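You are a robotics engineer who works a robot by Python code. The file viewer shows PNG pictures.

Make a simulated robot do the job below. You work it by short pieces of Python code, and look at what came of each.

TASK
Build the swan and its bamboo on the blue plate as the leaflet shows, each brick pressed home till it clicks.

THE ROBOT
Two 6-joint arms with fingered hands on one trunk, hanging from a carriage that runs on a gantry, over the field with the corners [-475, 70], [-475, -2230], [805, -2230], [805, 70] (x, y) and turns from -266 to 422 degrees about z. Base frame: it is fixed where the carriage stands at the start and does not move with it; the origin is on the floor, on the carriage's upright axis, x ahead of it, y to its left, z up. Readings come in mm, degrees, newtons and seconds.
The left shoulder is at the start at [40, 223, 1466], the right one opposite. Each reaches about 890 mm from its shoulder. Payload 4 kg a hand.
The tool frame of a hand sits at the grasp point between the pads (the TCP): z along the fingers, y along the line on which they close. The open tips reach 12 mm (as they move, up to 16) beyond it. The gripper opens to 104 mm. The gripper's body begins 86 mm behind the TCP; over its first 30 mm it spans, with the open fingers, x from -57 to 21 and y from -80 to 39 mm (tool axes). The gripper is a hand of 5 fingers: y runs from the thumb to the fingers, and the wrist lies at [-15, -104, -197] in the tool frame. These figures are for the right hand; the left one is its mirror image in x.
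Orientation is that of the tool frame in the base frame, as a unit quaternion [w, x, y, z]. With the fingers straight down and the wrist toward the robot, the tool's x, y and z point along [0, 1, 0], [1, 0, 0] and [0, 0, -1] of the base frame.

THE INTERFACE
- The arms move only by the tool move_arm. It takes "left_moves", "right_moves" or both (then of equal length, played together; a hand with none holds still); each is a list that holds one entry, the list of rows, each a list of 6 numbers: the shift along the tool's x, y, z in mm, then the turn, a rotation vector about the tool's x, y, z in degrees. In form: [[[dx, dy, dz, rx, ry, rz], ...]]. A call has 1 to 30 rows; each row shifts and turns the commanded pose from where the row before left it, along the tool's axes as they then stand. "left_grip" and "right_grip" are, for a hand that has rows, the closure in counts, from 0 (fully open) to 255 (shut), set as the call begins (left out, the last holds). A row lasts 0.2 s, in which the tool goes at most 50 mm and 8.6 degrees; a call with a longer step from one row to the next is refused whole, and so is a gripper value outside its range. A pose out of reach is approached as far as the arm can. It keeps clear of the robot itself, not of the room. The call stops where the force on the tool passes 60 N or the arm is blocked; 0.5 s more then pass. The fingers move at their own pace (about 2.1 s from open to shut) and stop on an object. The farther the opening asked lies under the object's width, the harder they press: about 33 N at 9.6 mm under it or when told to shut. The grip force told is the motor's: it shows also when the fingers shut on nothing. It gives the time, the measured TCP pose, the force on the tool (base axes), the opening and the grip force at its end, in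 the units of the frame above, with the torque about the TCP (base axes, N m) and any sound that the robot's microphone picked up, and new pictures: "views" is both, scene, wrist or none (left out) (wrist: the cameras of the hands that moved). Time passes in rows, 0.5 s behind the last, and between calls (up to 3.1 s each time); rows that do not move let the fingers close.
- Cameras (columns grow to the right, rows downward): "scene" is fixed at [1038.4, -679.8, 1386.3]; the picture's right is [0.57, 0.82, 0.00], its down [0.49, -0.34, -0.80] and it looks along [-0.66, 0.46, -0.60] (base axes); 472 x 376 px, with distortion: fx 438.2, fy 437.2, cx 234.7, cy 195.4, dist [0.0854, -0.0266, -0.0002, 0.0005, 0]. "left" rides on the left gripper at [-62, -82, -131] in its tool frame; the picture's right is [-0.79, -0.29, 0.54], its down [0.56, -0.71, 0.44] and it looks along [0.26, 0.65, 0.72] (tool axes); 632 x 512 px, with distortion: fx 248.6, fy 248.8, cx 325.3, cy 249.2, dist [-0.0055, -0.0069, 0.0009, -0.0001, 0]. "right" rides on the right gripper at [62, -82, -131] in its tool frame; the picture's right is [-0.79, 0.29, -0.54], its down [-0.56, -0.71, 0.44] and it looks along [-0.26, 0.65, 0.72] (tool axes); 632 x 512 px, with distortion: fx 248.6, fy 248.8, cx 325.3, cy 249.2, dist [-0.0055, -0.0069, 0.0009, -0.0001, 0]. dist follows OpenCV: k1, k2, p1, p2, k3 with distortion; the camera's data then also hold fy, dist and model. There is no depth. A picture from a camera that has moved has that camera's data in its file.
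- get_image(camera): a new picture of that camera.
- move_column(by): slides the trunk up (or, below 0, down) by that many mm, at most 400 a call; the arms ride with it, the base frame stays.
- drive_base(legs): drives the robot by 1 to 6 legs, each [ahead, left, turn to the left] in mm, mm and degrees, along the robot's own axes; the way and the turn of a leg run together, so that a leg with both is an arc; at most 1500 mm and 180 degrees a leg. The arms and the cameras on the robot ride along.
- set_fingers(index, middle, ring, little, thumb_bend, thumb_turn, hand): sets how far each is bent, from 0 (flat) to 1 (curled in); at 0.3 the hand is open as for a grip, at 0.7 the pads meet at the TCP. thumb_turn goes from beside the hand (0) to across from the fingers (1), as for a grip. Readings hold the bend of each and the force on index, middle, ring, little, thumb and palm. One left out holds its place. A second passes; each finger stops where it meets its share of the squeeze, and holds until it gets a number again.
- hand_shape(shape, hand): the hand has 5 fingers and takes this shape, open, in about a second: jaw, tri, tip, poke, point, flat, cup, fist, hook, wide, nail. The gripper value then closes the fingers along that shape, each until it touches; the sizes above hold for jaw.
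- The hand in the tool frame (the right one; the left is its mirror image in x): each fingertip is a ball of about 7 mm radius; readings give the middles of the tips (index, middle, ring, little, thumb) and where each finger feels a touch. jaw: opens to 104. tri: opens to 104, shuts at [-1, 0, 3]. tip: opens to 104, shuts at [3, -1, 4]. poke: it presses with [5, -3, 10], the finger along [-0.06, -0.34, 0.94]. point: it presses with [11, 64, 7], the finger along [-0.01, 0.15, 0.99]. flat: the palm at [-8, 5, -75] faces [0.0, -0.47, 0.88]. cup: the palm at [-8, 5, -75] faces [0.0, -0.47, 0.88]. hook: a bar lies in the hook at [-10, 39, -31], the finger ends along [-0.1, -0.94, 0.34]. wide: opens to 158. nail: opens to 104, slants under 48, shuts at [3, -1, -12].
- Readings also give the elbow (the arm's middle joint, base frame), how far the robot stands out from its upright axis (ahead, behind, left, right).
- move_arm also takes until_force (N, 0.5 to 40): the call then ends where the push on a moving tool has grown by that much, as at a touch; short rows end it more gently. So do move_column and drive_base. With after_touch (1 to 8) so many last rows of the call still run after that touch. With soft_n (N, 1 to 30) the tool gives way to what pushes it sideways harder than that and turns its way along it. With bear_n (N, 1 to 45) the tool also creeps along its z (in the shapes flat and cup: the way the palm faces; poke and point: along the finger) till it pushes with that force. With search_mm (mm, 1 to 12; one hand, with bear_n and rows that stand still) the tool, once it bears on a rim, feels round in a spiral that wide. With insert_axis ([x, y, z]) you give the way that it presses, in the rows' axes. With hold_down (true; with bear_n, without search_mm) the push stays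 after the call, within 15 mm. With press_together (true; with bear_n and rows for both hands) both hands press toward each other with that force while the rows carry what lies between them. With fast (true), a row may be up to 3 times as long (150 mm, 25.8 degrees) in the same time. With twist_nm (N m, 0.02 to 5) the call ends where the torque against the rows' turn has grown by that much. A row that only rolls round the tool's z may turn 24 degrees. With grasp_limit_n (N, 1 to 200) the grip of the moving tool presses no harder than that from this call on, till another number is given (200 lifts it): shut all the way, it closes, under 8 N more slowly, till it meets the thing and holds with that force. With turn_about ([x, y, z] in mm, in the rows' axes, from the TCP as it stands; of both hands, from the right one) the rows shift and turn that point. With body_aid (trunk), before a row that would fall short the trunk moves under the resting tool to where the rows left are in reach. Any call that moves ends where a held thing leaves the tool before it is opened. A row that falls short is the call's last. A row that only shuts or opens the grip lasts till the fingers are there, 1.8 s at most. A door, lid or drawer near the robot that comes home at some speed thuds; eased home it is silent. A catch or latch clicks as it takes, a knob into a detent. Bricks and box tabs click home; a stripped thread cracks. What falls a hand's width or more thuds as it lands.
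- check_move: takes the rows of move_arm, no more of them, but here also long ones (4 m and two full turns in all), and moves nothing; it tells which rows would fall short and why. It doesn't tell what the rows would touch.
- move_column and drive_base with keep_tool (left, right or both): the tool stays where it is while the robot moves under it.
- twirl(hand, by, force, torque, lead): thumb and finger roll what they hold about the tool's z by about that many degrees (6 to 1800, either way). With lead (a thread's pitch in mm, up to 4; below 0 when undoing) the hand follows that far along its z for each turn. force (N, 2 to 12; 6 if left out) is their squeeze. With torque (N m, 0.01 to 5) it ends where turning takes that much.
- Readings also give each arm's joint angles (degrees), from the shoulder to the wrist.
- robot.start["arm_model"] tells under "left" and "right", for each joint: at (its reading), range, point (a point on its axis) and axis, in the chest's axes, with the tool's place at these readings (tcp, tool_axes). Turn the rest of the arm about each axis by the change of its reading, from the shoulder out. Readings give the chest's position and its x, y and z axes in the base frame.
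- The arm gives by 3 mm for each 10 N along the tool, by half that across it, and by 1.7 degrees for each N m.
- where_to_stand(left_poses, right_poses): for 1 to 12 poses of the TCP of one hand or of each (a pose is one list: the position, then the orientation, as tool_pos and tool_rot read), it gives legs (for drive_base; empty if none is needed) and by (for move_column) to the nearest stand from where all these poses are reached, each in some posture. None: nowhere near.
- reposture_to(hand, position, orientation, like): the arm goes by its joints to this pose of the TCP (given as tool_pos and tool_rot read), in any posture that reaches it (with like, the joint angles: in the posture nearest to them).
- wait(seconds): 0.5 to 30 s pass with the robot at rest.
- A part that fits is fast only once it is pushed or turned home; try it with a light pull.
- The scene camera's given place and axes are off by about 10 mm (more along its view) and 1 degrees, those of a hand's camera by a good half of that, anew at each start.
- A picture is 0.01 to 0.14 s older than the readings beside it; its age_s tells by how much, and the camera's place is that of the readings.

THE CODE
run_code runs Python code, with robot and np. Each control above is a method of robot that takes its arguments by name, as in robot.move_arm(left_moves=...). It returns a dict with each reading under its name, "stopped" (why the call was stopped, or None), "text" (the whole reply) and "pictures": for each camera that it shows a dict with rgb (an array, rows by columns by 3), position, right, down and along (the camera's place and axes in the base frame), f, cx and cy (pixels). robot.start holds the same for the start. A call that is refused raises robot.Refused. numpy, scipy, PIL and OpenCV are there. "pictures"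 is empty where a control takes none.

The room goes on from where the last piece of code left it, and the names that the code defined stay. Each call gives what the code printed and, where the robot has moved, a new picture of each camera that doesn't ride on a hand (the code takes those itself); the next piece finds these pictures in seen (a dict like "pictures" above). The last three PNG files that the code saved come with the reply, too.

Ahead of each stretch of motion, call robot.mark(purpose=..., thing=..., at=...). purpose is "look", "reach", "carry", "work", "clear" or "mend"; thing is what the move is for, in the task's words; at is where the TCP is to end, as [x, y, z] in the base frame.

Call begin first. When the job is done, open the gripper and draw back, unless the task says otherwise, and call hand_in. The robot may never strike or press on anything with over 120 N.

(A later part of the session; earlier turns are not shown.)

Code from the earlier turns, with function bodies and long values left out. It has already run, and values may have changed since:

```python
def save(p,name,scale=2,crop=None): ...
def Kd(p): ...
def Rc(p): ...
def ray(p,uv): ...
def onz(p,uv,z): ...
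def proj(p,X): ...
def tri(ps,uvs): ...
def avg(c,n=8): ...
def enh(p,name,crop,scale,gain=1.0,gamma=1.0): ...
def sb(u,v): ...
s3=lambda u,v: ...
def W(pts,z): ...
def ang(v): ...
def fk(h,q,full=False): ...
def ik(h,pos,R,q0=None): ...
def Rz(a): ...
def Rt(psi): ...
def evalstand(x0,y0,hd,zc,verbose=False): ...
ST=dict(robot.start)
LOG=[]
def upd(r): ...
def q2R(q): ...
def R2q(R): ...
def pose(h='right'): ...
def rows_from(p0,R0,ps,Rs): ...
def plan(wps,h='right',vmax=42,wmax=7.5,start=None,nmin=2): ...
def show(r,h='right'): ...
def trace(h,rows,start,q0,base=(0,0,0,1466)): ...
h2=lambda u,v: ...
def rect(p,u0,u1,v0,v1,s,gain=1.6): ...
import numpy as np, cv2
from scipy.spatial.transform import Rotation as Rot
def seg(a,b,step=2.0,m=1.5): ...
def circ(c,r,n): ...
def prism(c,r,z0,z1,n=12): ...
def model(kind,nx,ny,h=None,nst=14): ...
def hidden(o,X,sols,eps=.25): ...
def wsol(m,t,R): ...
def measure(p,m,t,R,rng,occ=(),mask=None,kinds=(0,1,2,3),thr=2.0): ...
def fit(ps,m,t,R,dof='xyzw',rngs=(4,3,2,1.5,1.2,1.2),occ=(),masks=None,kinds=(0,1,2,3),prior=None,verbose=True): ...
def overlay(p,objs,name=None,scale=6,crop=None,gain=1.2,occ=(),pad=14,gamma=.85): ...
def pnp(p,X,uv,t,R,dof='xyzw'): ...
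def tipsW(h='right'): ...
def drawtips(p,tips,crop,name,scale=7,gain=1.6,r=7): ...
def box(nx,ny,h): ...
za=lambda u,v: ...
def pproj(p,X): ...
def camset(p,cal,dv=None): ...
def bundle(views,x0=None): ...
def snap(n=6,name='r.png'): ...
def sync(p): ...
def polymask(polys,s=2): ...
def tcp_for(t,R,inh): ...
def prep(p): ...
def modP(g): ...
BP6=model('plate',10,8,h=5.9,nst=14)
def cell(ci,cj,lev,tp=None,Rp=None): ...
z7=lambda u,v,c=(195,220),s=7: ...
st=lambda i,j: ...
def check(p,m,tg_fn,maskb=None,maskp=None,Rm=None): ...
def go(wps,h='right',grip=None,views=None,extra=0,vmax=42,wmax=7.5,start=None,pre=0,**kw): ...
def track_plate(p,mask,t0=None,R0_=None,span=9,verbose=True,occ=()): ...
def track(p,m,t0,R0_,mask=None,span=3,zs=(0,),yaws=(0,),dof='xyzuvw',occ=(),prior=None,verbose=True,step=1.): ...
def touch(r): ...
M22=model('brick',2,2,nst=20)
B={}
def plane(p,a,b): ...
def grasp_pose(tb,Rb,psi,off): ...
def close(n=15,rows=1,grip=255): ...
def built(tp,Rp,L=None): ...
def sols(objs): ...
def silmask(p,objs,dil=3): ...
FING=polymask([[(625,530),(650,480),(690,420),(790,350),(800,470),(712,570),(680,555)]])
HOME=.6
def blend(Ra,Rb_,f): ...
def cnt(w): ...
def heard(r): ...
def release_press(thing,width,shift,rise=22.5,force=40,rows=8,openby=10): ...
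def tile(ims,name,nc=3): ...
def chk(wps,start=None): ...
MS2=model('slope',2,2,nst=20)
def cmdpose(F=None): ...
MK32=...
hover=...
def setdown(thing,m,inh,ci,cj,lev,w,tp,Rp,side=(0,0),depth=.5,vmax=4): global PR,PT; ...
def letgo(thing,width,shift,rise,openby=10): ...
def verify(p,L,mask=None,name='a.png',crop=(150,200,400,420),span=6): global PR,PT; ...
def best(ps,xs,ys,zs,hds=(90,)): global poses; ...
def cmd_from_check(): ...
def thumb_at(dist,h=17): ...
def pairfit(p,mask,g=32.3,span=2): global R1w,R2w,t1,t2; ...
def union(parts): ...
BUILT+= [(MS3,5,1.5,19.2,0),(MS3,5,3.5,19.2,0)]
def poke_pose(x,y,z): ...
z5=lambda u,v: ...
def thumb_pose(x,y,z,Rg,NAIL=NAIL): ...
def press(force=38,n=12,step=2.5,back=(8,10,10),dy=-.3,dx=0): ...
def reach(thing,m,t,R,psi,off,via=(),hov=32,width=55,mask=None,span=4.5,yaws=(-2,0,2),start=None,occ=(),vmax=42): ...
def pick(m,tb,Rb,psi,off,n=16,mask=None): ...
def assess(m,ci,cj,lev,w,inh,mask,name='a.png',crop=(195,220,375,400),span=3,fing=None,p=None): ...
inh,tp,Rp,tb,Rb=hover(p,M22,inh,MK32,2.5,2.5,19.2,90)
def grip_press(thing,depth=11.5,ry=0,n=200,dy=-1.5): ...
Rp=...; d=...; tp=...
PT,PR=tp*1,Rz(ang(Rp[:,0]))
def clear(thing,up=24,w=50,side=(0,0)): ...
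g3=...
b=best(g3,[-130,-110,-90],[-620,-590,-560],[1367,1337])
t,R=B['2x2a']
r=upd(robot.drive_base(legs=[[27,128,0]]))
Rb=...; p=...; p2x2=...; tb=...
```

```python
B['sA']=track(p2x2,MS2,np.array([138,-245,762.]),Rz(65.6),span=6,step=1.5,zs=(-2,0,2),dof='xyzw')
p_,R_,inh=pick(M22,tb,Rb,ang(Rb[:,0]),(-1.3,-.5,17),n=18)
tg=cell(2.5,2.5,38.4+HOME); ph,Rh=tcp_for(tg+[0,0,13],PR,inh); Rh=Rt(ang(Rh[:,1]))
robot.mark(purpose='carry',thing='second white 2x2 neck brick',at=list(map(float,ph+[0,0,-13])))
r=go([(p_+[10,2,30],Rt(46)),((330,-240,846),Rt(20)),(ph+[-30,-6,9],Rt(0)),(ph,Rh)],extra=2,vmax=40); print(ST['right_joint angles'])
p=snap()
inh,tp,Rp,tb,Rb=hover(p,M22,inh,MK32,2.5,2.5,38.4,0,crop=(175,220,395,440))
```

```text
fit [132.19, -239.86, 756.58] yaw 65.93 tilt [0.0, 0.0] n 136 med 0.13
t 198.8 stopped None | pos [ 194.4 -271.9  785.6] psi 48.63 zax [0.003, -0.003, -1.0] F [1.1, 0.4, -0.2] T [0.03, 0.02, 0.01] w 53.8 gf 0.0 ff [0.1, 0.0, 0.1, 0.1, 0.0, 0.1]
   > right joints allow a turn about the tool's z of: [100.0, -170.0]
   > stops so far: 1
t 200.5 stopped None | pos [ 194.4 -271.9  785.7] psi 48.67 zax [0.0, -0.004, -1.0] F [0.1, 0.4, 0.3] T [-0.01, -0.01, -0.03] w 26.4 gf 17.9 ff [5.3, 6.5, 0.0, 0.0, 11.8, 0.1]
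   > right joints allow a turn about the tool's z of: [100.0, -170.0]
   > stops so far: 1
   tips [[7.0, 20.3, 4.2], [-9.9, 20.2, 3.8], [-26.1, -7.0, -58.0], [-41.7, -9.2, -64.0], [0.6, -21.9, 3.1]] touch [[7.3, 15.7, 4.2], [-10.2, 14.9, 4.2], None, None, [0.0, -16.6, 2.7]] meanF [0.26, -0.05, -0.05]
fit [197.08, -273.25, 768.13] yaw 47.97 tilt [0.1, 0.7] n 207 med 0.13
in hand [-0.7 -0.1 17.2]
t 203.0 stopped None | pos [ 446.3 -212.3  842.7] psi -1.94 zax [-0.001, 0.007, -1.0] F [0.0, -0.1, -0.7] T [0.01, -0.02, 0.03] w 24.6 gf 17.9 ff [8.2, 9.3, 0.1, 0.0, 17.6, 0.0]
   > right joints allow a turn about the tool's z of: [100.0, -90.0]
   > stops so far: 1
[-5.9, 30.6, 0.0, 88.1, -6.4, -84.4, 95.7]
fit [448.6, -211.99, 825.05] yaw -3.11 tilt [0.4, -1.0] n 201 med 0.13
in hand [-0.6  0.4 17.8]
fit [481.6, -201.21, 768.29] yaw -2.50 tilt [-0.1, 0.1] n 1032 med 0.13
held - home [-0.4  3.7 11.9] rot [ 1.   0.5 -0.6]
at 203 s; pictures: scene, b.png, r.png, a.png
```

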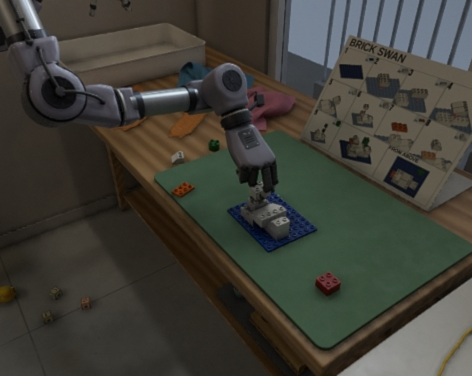

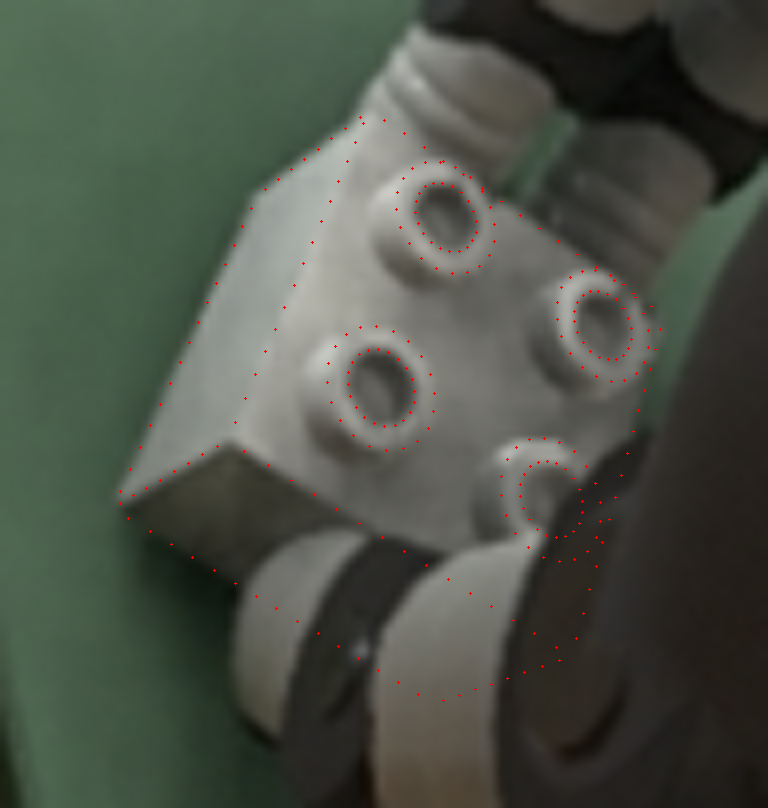

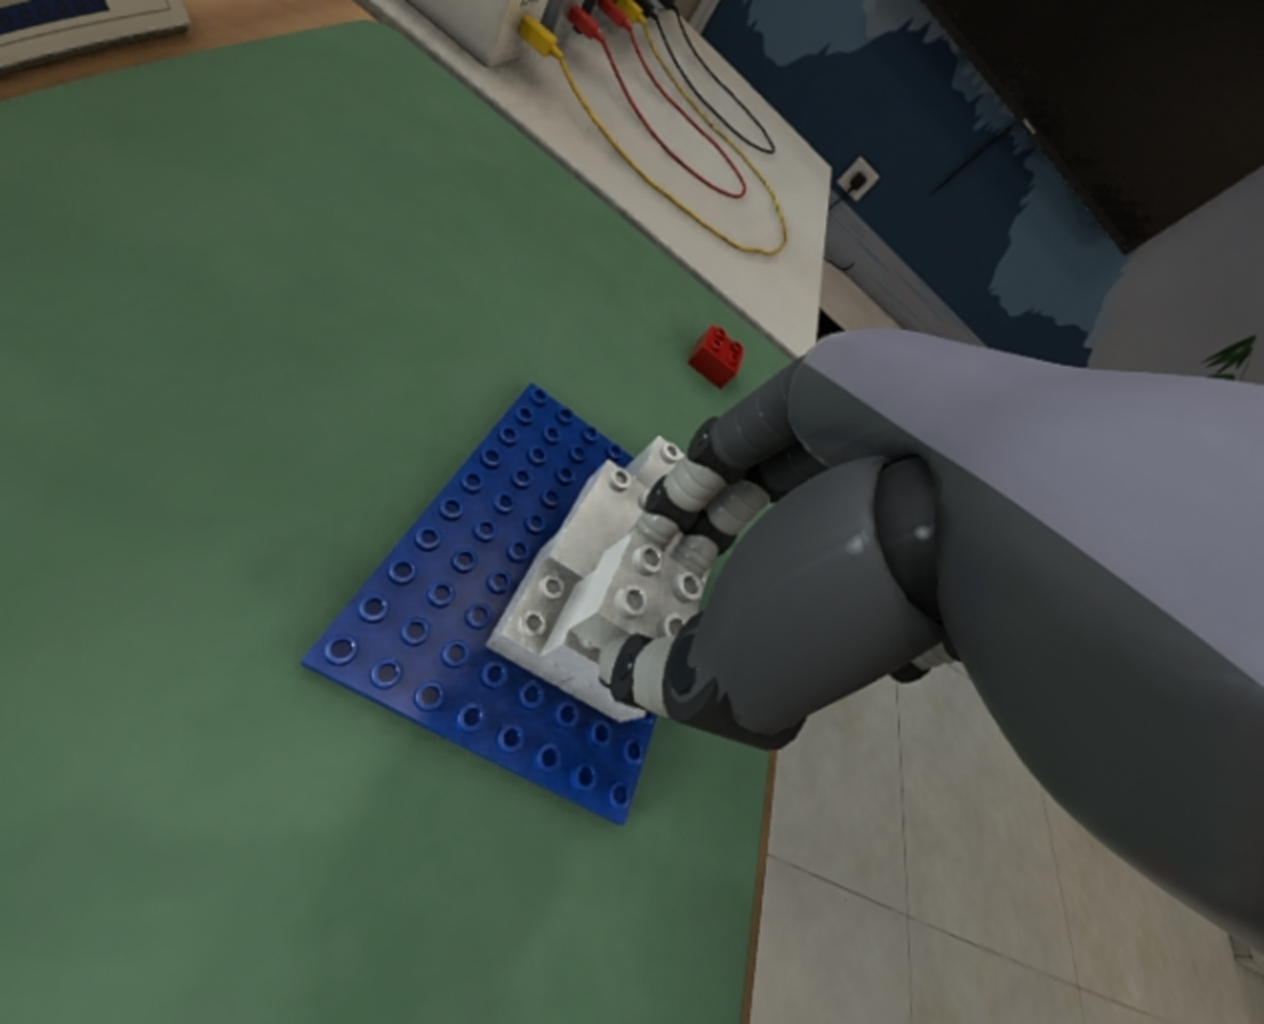

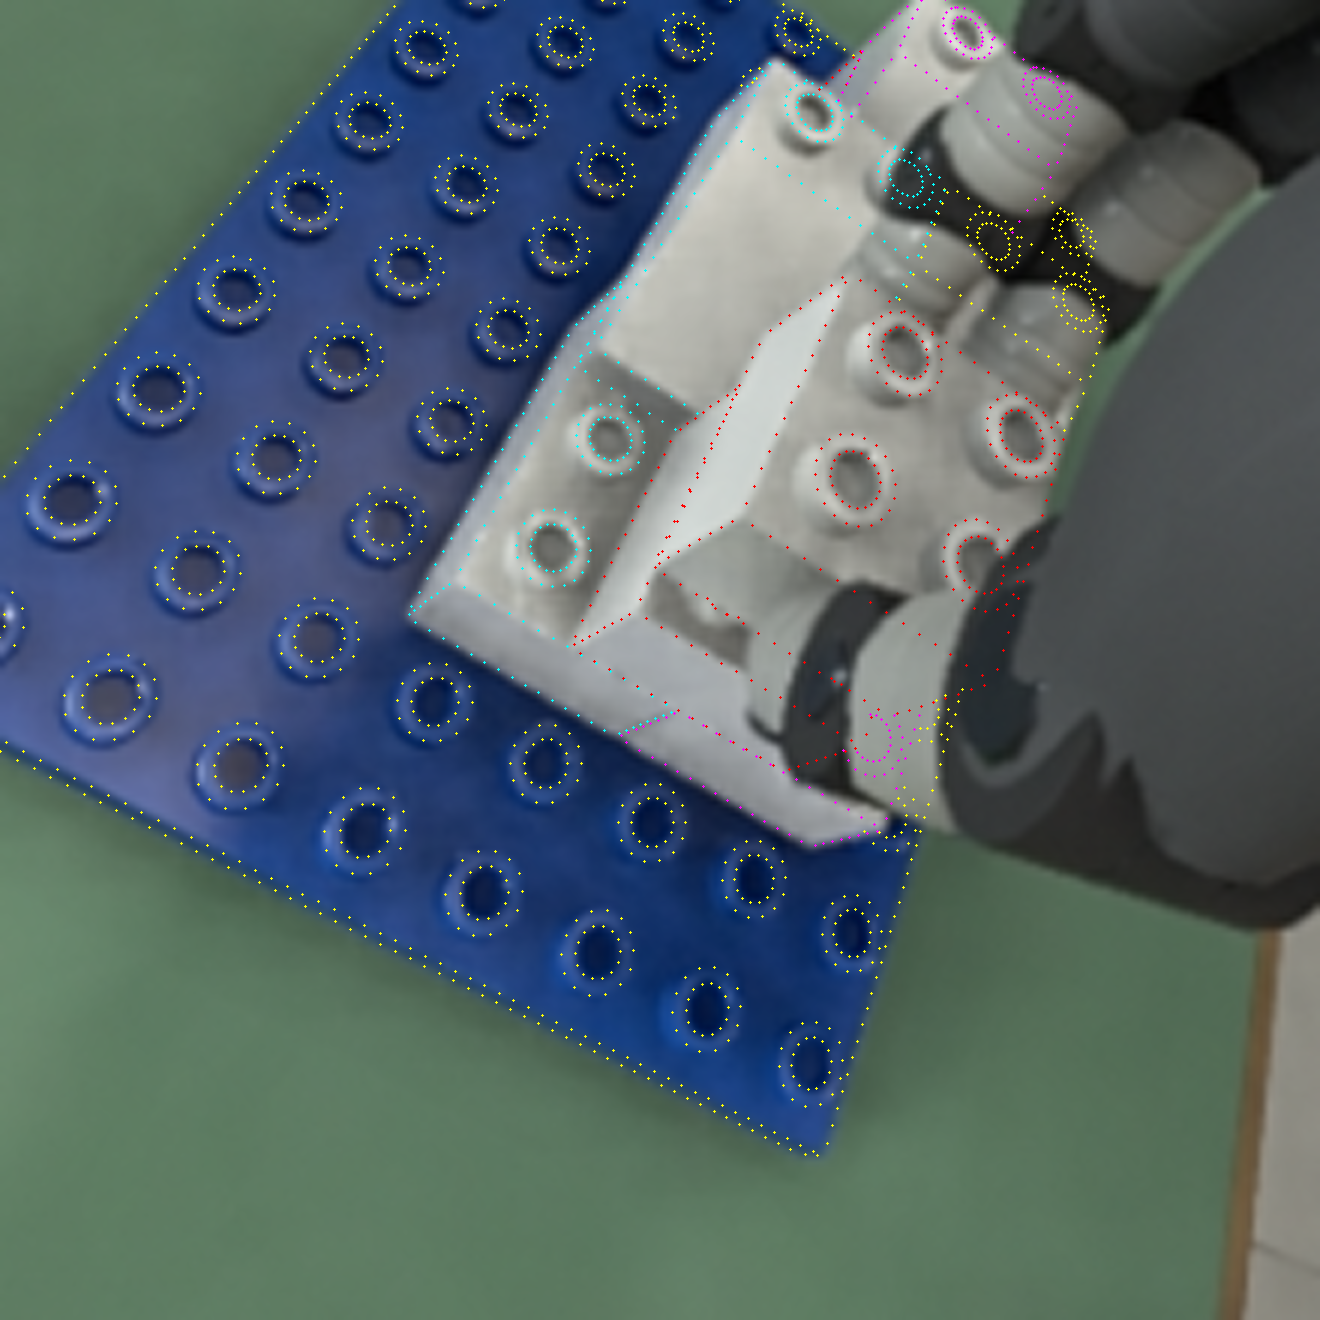

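```python
nm='second white 2x2 neck brick'
r=setdown(nm,M22,inh,2.5,2.5,38.4,0,tp,Rp,depth=.8,vmax=4.5)
p,tp,Rp,tb,Rb,d,e=assess(M22,2.5,2.5,38.4,0,inh,MK32)
if np.abs(d[:2]).max()<1 and d[2]<3.8:
    PT,PR=tp*1,Rz(ang(Rp[:,0])); sync(p)
    r=grip_press(nm,n=28)
    p,tp,Rp,tb,Rb,d,e=assess(M22,2.5,2.5,38.4,0,inh,MK32,name='b.png')
```

```text
t 204.2 stopped None | pos [ 446.7 -213.6  834.3] psi -1.13 zax [0.008, -0.009, -1.0] F [-3.2, -2.0, 9.1] T [-0.04, 0.03, 0.04] w 25.7 gf 18.0 ff [8.1, 9.5, 0.0, 0.0, 20.0, 0.0]
   > right joints allow a turn about the tool's z of: [110.0, -190.0]
   > stops so far: 1
   tips [[7.8, 19.1, 3.8], [-10.7, 18.5, 3.5], [-26.6, -5.0, -66.6], [-43.6, -6.6, -69.6], [0.3, -22.4, 3.0]] touch [[6.3, 14.0, 2.7], [-10.3, 14.5, 4.2], None, None, [0.0, -17.4, 2.6]] meanF None
fit [447.22, -215.84, 814.74] yaw -2.02 tilt [-1.0, 0.3] n 202 med 0.13
fit [479.95, -201.27, 766.87] yaw -2.49 tilt [-0.1, 0.1] n 1145 med 0.13
brick - home [-0. -0.  3.] rot [-0.1 -0.9  0.5] in hand [-1.1  0.1 17.2]
t 206.5 stopped None | pos [ 447.6 -213.5  832.6] psi -0.97 zax [0.011, -0.006, -1.0] F [0.9, -0.4, 5.8] T [-0.02, -0.02, 0.05] w 22.8 gf 27.5 ff [12.2, 14.6, 0.0, 0.0, 27.2, 0.1]
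   > right joints allow a turn about the tool's z of: [110.0, -190.0]
   > stops so far: 1
   tips [[7.4, 18.7, 2.8], [-9.4, 17.9, 4.0], [-26.6, -5.0, -66.6], [-43.6, -6.6, -69.6], [-0.8, -21.3, 3.5]] touch [[7.0, 14.0, 2.5], [-9.6, 14.1, 2.7], None, None, [-0.8, -18.4, 2.9]] meanF None
fit [446.86, -213.15, 817.15] yaw -3.61 tilt [-1.0, 2.1] n 150 med 0.26
fit [480.59, -199.61, 767.83] yaw -2.51 tilt [-0.2, -0.0] n 1156 med 0.13
brick - home [-1.   1.   4.5] rot [-2.1 -0.9 -1.1] in hand [-1.3 -1.5 13.4]
at 207 s; pictures: scene, a.png, b.png
```

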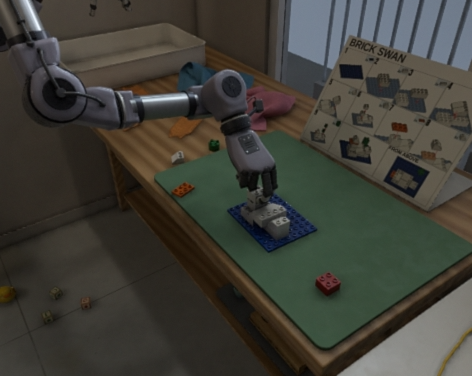

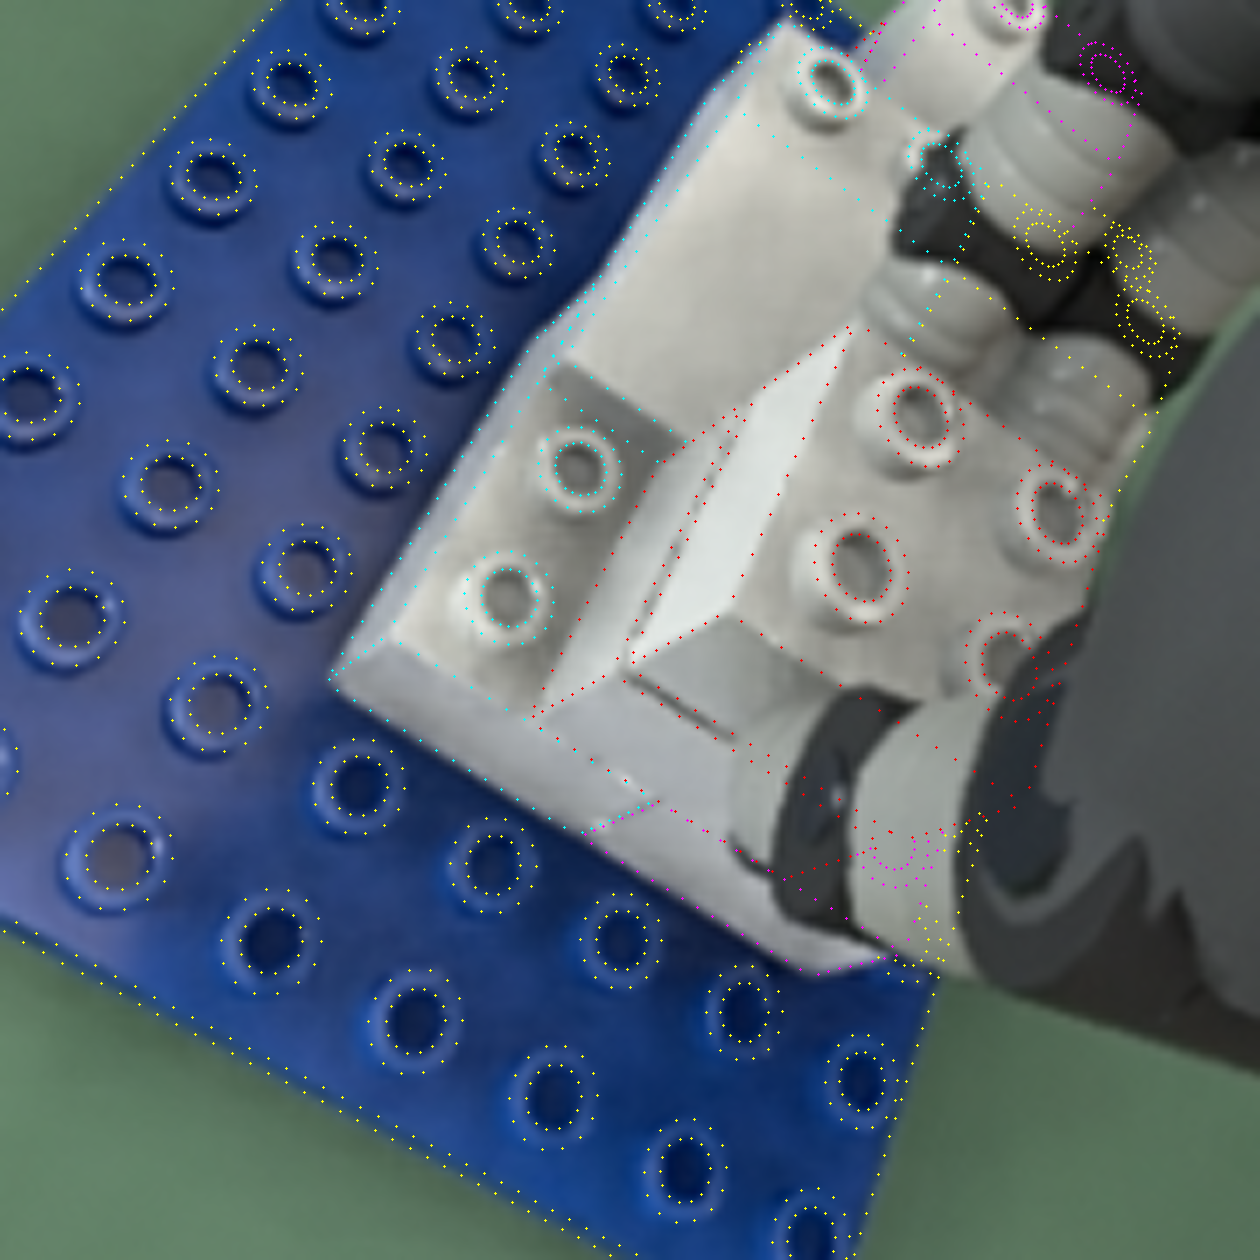

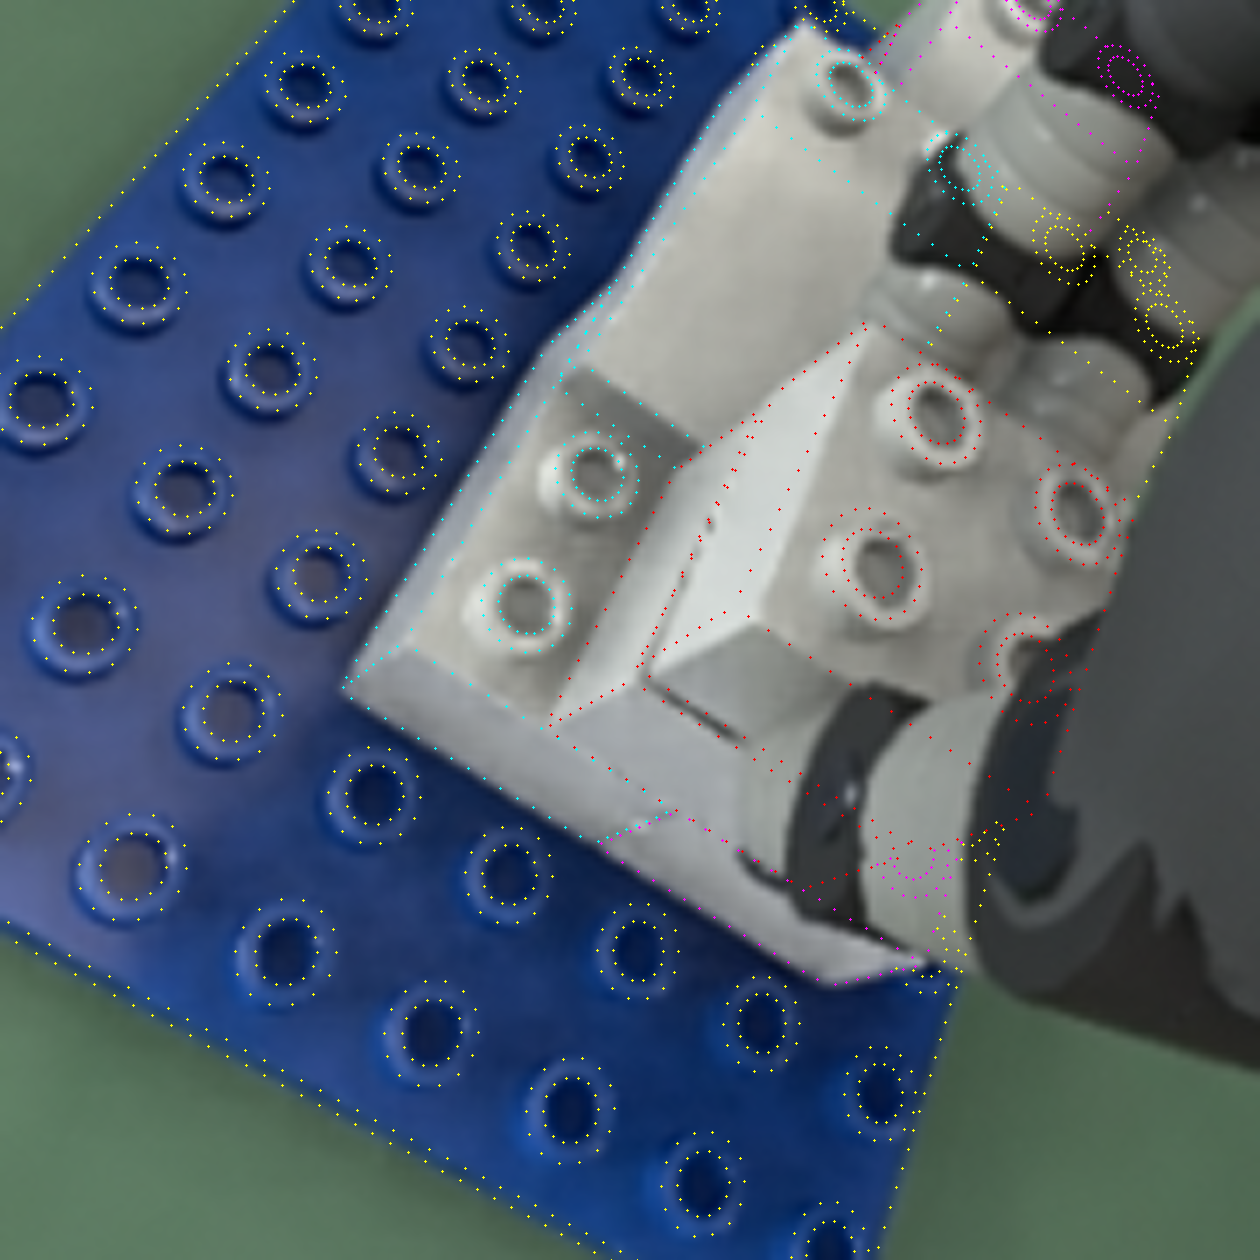

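```python
import inspect
p=snap(10,name='r.png'); p_,R_=sync(p); print(p_,R_)
enh(p,'a.png',(200,220,370,400),7,1.4)
ps=avg('scene',6); enh(ps,'s.png',(0,0,472,376),3,1.1)
print(ST)
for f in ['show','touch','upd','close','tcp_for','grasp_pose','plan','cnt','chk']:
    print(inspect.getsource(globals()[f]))
```

```text
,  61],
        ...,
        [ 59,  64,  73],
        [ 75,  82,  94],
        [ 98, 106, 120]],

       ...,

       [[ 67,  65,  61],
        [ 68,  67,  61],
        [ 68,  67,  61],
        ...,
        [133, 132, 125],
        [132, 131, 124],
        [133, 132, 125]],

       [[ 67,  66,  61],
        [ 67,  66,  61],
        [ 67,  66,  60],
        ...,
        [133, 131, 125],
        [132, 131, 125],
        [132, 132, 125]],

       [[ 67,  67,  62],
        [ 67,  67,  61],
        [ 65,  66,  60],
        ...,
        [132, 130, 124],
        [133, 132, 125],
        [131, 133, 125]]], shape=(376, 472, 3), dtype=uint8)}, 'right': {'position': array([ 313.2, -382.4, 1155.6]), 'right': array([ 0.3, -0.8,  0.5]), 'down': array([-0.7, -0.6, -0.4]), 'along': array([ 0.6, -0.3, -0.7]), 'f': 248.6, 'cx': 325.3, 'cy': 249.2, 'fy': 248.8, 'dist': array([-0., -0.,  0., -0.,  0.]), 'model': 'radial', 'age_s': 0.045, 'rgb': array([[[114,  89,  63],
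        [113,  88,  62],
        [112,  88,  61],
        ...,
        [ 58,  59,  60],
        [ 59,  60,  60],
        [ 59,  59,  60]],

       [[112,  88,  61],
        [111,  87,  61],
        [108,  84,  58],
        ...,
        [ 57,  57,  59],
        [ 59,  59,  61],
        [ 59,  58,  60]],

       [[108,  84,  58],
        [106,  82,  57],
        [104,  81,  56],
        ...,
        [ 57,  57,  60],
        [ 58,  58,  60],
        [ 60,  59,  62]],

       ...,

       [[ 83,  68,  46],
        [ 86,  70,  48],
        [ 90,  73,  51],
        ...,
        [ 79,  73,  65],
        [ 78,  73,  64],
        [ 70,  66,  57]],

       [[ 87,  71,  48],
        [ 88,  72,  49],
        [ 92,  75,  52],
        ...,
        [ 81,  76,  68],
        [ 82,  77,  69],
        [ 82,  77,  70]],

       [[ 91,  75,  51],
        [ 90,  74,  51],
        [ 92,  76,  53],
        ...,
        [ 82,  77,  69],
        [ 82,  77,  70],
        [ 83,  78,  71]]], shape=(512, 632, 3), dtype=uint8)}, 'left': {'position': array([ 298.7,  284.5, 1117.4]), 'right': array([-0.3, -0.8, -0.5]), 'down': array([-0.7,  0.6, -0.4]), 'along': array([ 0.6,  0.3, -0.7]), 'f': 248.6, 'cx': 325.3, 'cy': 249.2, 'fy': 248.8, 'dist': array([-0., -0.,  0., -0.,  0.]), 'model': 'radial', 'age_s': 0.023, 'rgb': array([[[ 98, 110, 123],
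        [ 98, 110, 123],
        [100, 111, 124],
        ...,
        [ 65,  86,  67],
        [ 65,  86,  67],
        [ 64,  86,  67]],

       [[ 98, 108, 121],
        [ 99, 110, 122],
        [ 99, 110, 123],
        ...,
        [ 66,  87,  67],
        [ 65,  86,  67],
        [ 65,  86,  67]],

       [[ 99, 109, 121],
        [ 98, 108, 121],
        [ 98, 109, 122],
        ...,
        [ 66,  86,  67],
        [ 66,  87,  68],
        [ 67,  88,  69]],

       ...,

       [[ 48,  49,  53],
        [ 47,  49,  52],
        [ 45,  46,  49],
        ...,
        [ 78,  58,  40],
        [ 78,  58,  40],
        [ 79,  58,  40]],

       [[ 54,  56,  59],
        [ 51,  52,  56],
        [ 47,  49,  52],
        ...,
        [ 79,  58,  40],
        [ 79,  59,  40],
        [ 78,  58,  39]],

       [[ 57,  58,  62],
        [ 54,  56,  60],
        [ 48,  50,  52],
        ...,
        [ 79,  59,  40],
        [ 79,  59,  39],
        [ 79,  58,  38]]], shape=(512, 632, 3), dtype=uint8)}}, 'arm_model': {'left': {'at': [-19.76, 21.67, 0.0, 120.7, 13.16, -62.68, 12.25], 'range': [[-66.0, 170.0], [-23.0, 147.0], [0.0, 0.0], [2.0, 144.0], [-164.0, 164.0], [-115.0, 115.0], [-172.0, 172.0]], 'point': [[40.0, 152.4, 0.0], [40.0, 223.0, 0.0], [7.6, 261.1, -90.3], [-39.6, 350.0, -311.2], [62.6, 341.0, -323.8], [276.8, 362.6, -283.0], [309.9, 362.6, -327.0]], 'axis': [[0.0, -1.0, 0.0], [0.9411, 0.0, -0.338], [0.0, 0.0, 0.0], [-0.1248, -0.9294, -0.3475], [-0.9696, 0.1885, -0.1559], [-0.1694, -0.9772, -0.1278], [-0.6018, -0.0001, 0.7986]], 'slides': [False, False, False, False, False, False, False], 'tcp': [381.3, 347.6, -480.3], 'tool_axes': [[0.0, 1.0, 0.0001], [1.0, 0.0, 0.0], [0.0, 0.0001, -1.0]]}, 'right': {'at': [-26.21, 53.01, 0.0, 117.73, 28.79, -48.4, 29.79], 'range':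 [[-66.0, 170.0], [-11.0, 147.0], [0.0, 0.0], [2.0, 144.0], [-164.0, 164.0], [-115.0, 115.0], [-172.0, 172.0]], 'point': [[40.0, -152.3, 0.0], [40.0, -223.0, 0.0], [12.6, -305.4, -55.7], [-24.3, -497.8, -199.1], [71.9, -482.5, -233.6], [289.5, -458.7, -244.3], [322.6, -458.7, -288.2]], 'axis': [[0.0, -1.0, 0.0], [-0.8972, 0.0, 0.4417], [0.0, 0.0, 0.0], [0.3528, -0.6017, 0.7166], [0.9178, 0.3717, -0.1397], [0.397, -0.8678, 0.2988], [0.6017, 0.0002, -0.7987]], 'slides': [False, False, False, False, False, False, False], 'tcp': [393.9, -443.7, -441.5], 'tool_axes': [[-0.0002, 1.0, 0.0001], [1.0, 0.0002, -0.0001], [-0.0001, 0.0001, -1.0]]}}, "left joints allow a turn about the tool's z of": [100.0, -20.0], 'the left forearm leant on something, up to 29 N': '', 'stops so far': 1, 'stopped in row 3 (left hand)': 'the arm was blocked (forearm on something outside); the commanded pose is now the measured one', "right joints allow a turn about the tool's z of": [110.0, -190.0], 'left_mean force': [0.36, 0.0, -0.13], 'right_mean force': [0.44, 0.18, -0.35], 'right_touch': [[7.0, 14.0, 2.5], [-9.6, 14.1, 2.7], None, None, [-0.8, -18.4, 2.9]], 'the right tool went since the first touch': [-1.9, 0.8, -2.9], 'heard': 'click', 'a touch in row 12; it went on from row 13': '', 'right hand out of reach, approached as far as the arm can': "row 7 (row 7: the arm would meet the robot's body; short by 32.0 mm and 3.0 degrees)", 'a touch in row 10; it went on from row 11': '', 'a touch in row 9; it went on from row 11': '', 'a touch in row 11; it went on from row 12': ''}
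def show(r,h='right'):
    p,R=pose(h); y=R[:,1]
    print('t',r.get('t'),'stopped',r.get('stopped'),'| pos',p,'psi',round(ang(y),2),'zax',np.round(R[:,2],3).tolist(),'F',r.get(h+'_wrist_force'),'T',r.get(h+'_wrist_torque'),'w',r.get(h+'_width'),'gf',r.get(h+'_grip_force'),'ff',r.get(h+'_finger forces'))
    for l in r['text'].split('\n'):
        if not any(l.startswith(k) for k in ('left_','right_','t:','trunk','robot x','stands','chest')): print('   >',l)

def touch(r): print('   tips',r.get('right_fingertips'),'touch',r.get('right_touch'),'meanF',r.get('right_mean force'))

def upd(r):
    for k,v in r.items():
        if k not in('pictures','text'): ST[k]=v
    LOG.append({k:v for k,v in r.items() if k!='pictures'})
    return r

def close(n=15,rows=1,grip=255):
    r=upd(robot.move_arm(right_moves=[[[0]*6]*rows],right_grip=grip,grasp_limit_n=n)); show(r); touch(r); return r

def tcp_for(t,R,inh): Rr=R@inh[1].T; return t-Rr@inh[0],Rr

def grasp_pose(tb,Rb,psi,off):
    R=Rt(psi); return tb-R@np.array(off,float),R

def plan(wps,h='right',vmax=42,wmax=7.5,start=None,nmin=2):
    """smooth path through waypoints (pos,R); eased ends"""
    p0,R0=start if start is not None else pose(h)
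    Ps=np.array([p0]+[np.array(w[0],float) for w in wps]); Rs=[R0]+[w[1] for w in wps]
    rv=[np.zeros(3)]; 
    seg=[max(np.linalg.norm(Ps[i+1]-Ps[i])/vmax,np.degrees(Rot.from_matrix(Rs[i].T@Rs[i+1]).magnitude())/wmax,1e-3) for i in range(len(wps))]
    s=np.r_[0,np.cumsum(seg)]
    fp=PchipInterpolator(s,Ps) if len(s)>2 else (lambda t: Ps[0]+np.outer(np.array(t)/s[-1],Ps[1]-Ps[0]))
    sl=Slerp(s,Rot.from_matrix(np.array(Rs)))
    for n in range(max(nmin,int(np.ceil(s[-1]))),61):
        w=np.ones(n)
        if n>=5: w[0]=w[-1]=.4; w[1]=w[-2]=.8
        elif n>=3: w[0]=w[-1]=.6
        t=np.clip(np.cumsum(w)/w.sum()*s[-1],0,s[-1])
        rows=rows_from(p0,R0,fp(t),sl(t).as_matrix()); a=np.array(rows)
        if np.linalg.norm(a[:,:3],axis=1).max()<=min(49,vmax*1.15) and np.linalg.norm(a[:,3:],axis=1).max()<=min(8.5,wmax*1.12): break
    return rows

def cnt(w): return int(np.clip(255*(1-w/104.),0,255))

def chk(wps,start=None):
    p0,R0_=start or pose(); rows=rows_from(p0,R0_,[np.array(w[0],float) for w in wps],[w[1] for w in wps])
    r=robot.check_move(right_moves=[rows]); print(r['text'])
at 207 s; pictures: r.png, a.png, s.png
```

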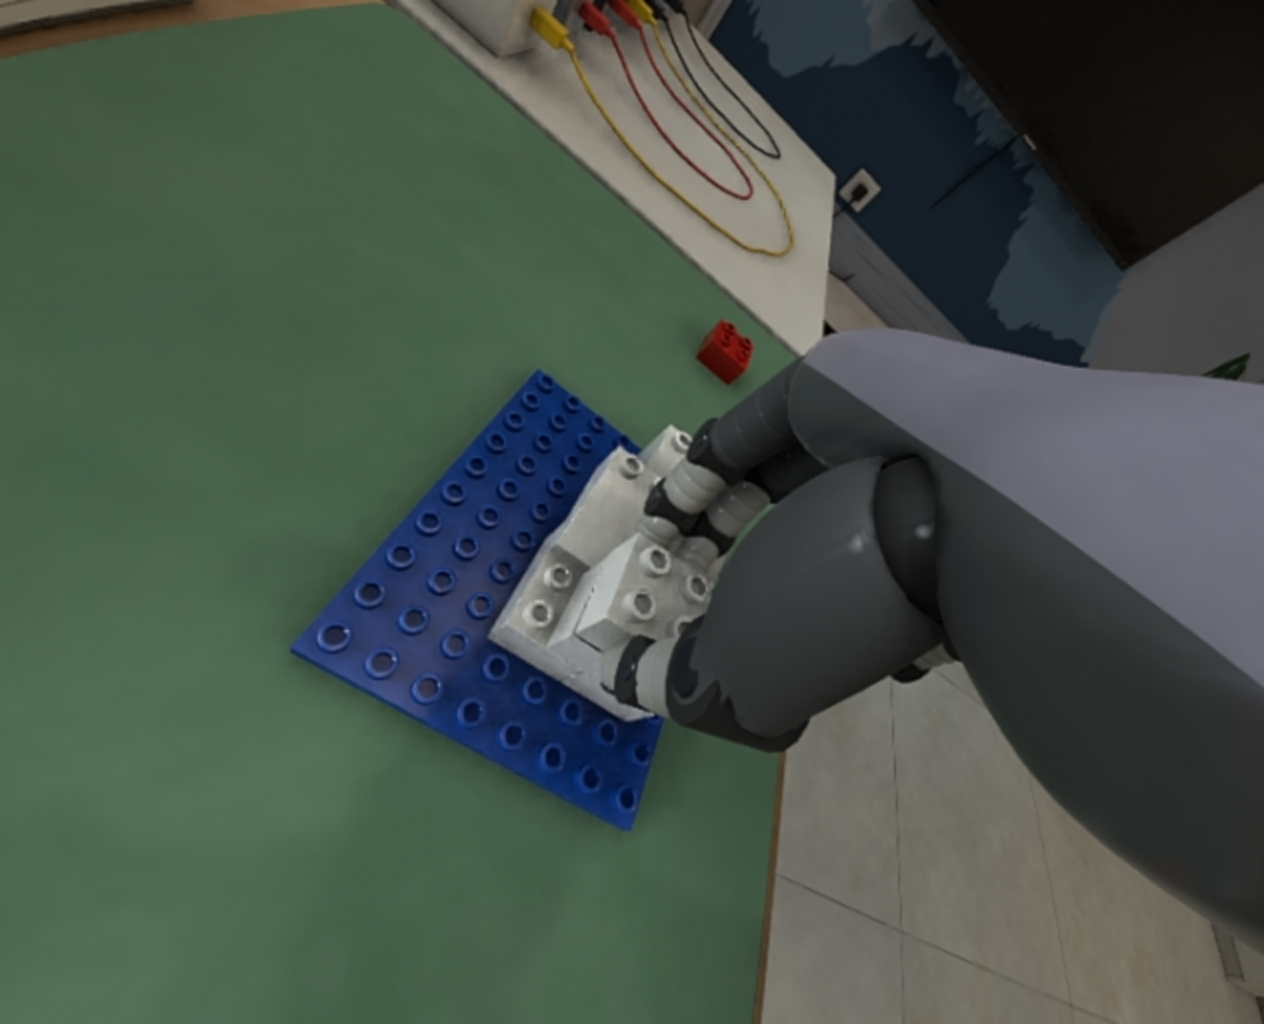

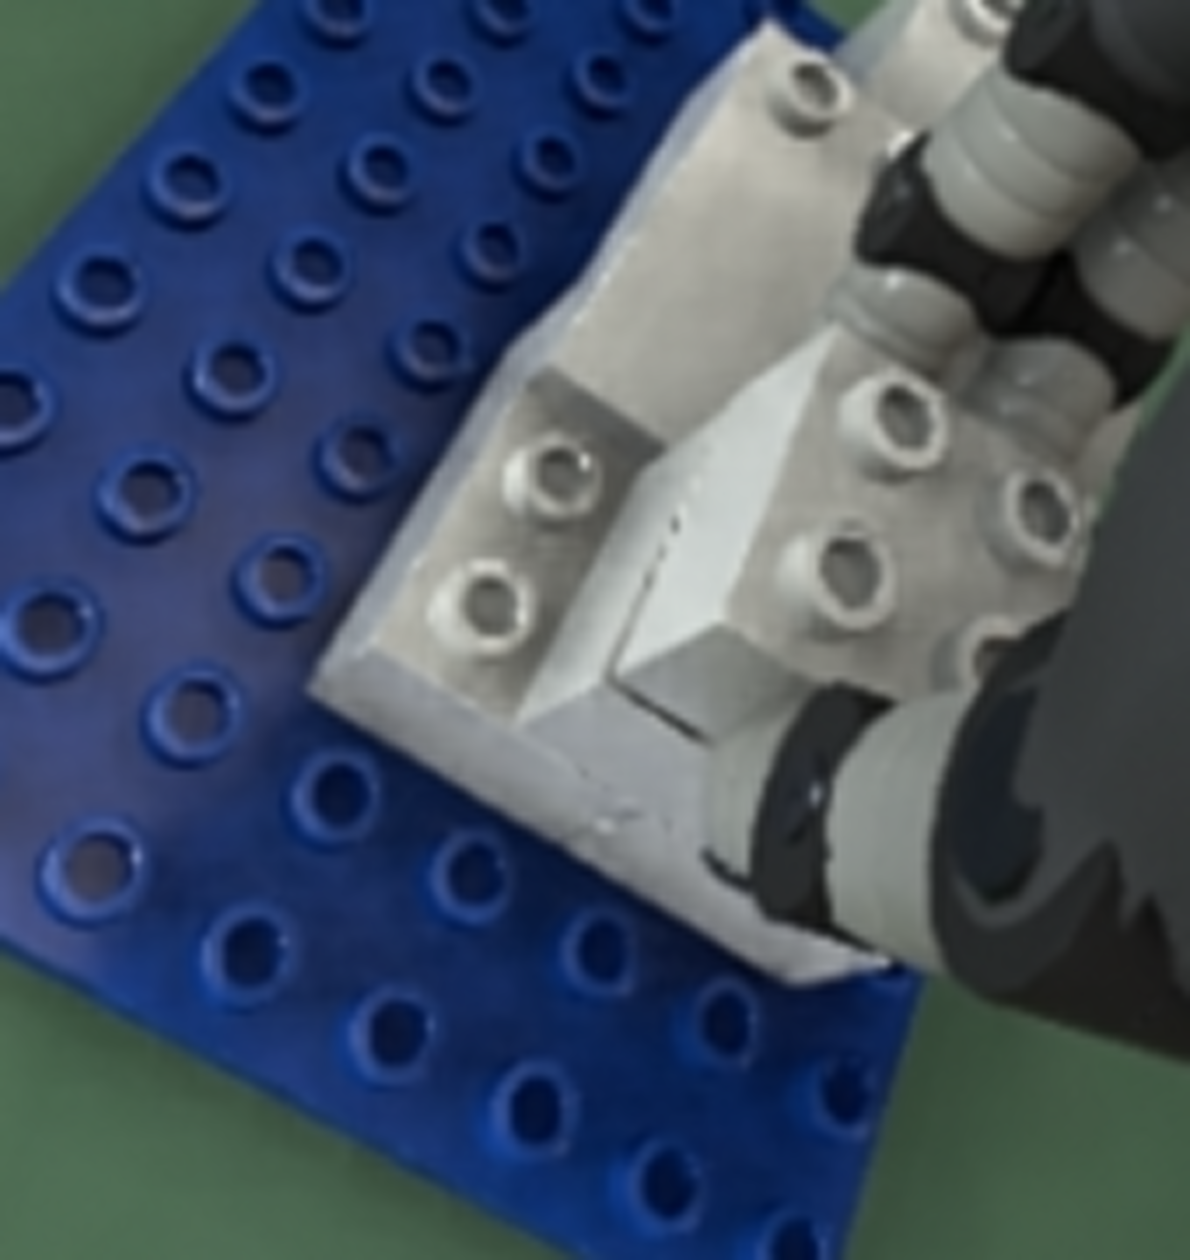

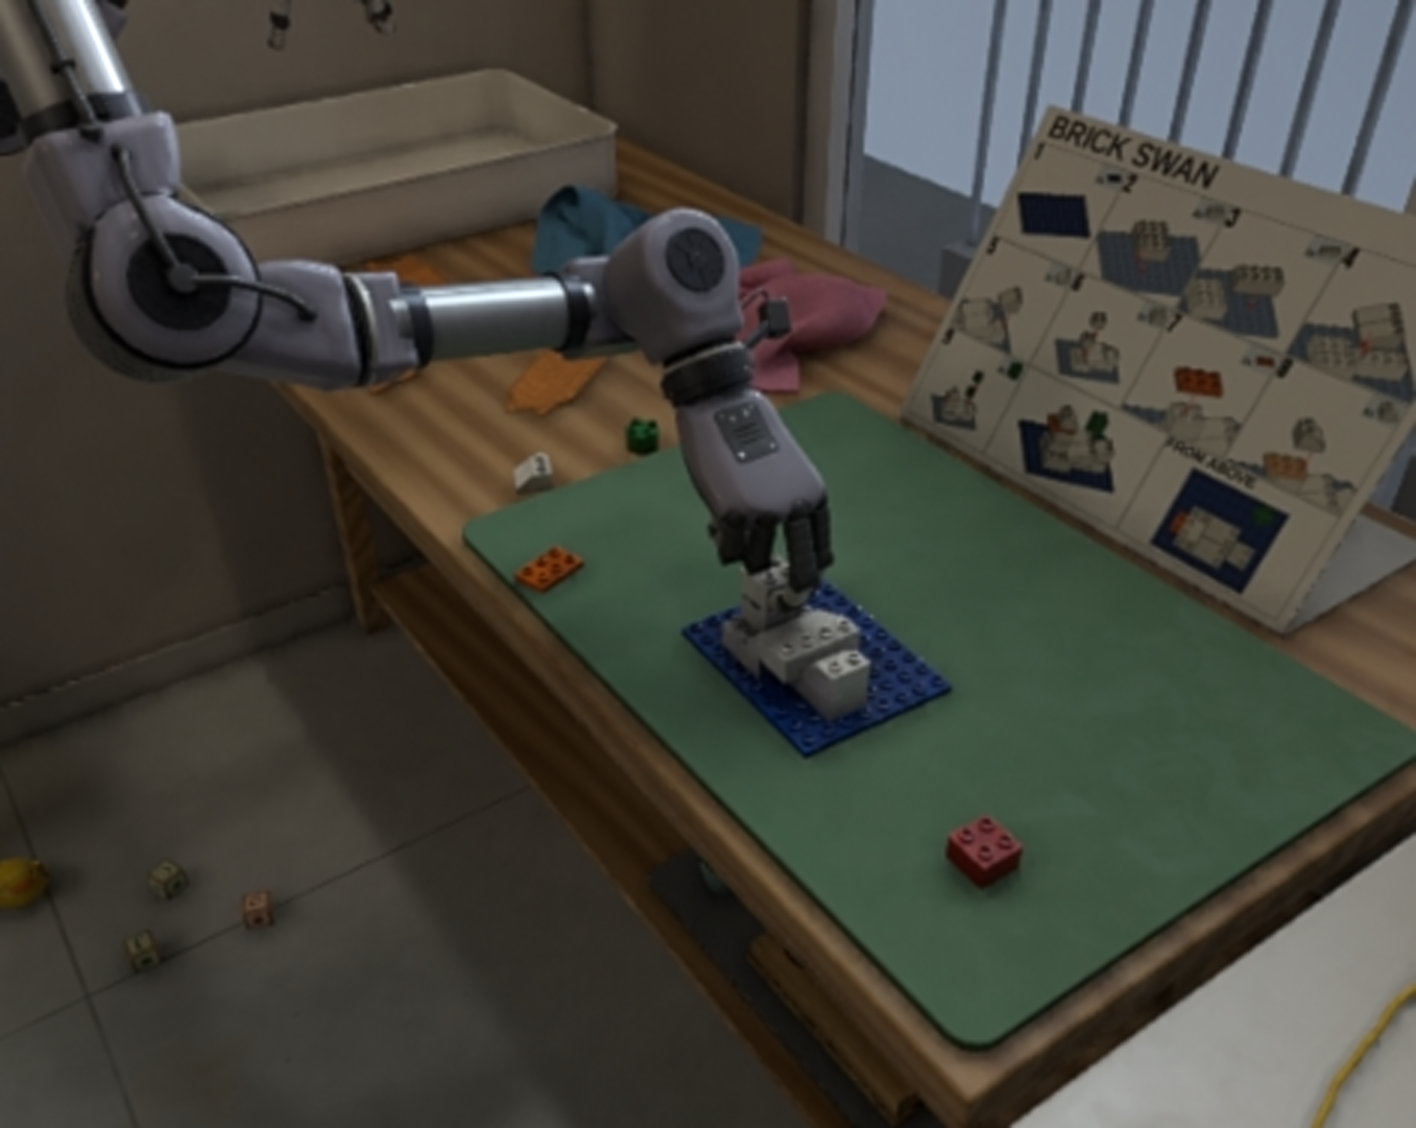

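```python
print(PT,ang(PR[:,0]),p_,inh)
tp,Rp=track_plate(p,MK32|FING|silmask(p,built(PT,PR)+[(M22,cell(2.5,2.5,38.4+3,PT,PR),PR)],6),span=3)
for z0 in (1,2,3):
    tb,Rb,_=fit(p,M22,cell(2.5,2.5,38.4+z0,tp,Rp),Rp,'xyzuvw',rngs=(2.4,2,1.5,1.2,1,1),masks=MK32,occ=sols(built(tp+[0,0,HOME],Rp)),prior=[.3,.3,.2,.1,.1,.1])
    print(Rp.T@(tb-cell(2.5,2.5,38.4+HOME,tp,Rp)),Rot.from_matrix(Rp.T@Rb).as_rotvec(degrees=True))
overlay(p,[(M22,tb,Rb),(BP6,tp,Rp)]+built(tp+[0,0,HOME],Rp),'a.png',9,crop=(240,240,370,380),gain=1.4)
for L in LOG[-8:]:
    print(L.get('t'),L.get('right_tool_pos'),L.get('right_wrist_force'),L.get('right_wrist_torque'),L.get('heard'),L.get('stopped'))
```

```text
[ 480.  -201.3  766.9] -2.485501579541951 [ 448.2 -211.8  830.5] (array([-0.6,  0.4, 17.8]), array([[-0.,  1., -0.],
       [ 1.,  0.,  0.],
       [ 0., -0., -1.]]))
fit [480.6, -199.61, 767.83] yaw -2.50 tilt [-0.2, -0.0] n 1156 med 0.13
fit [448.11, -214.01, 815.39] yaw -0.20 tilt [-0.8, -0.1] n 181 med 0.13
[0.3 0.2 2.8] [ 0.1 -0.7  2.3]
fit [448.08, -214.0, 815.41] yaw -0.18 tilt [-0.8, -0.1] n 182 med 0.13
[0.3 0.2 2.8] [ 0.1 -0.6  2.3]
fit [448.09, -214.0, 815.4] yaw -0.18 tilt [-0.8, -0.1] n 182 med 0.13
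[0.3 0.2 2.8] [ 0.1 -0.6  2.3]
193.9 [444.7, -214.9, 842.8] [-0.2, 0.1, 0.2] [-0.01, -0.01, 0.0] None None
195.5 [316.4, -186.2, 842.5] [-0.2, 0.4, 0.4] [0.02, -0.02, 0.01] None None
197.5 [193.5, -272.5, 815.3] [0.3, 0.4, 0.5] [-0.02, 0.01, 0.01] None None
198.8 [194.4, -271.9, 785.6] [1.1, 0.4, -0.2] [0.03, 0.02, 0.01] None None
200.5 [194.4, -271.9, 785.7] [0.1, 0.4, 0.3] [-0.01, -0.01, -0.03] None None
203.0 [446.3, -212.3, 842.7] [0.0, -0.1, -0.7] [0.01, -0.02, 0.03] None None
204.2 [446.7, -213.6, 834.3] [-3.2, -2.0, 9.1] [-0.04, 0.03, 0.04] None None
206.5 [447.6, -213.5, 832.6] [0.9, -0.4, 5.8] [-0.02, -0.02, 0.05] None None
at 207 s; pictures: a.png
```

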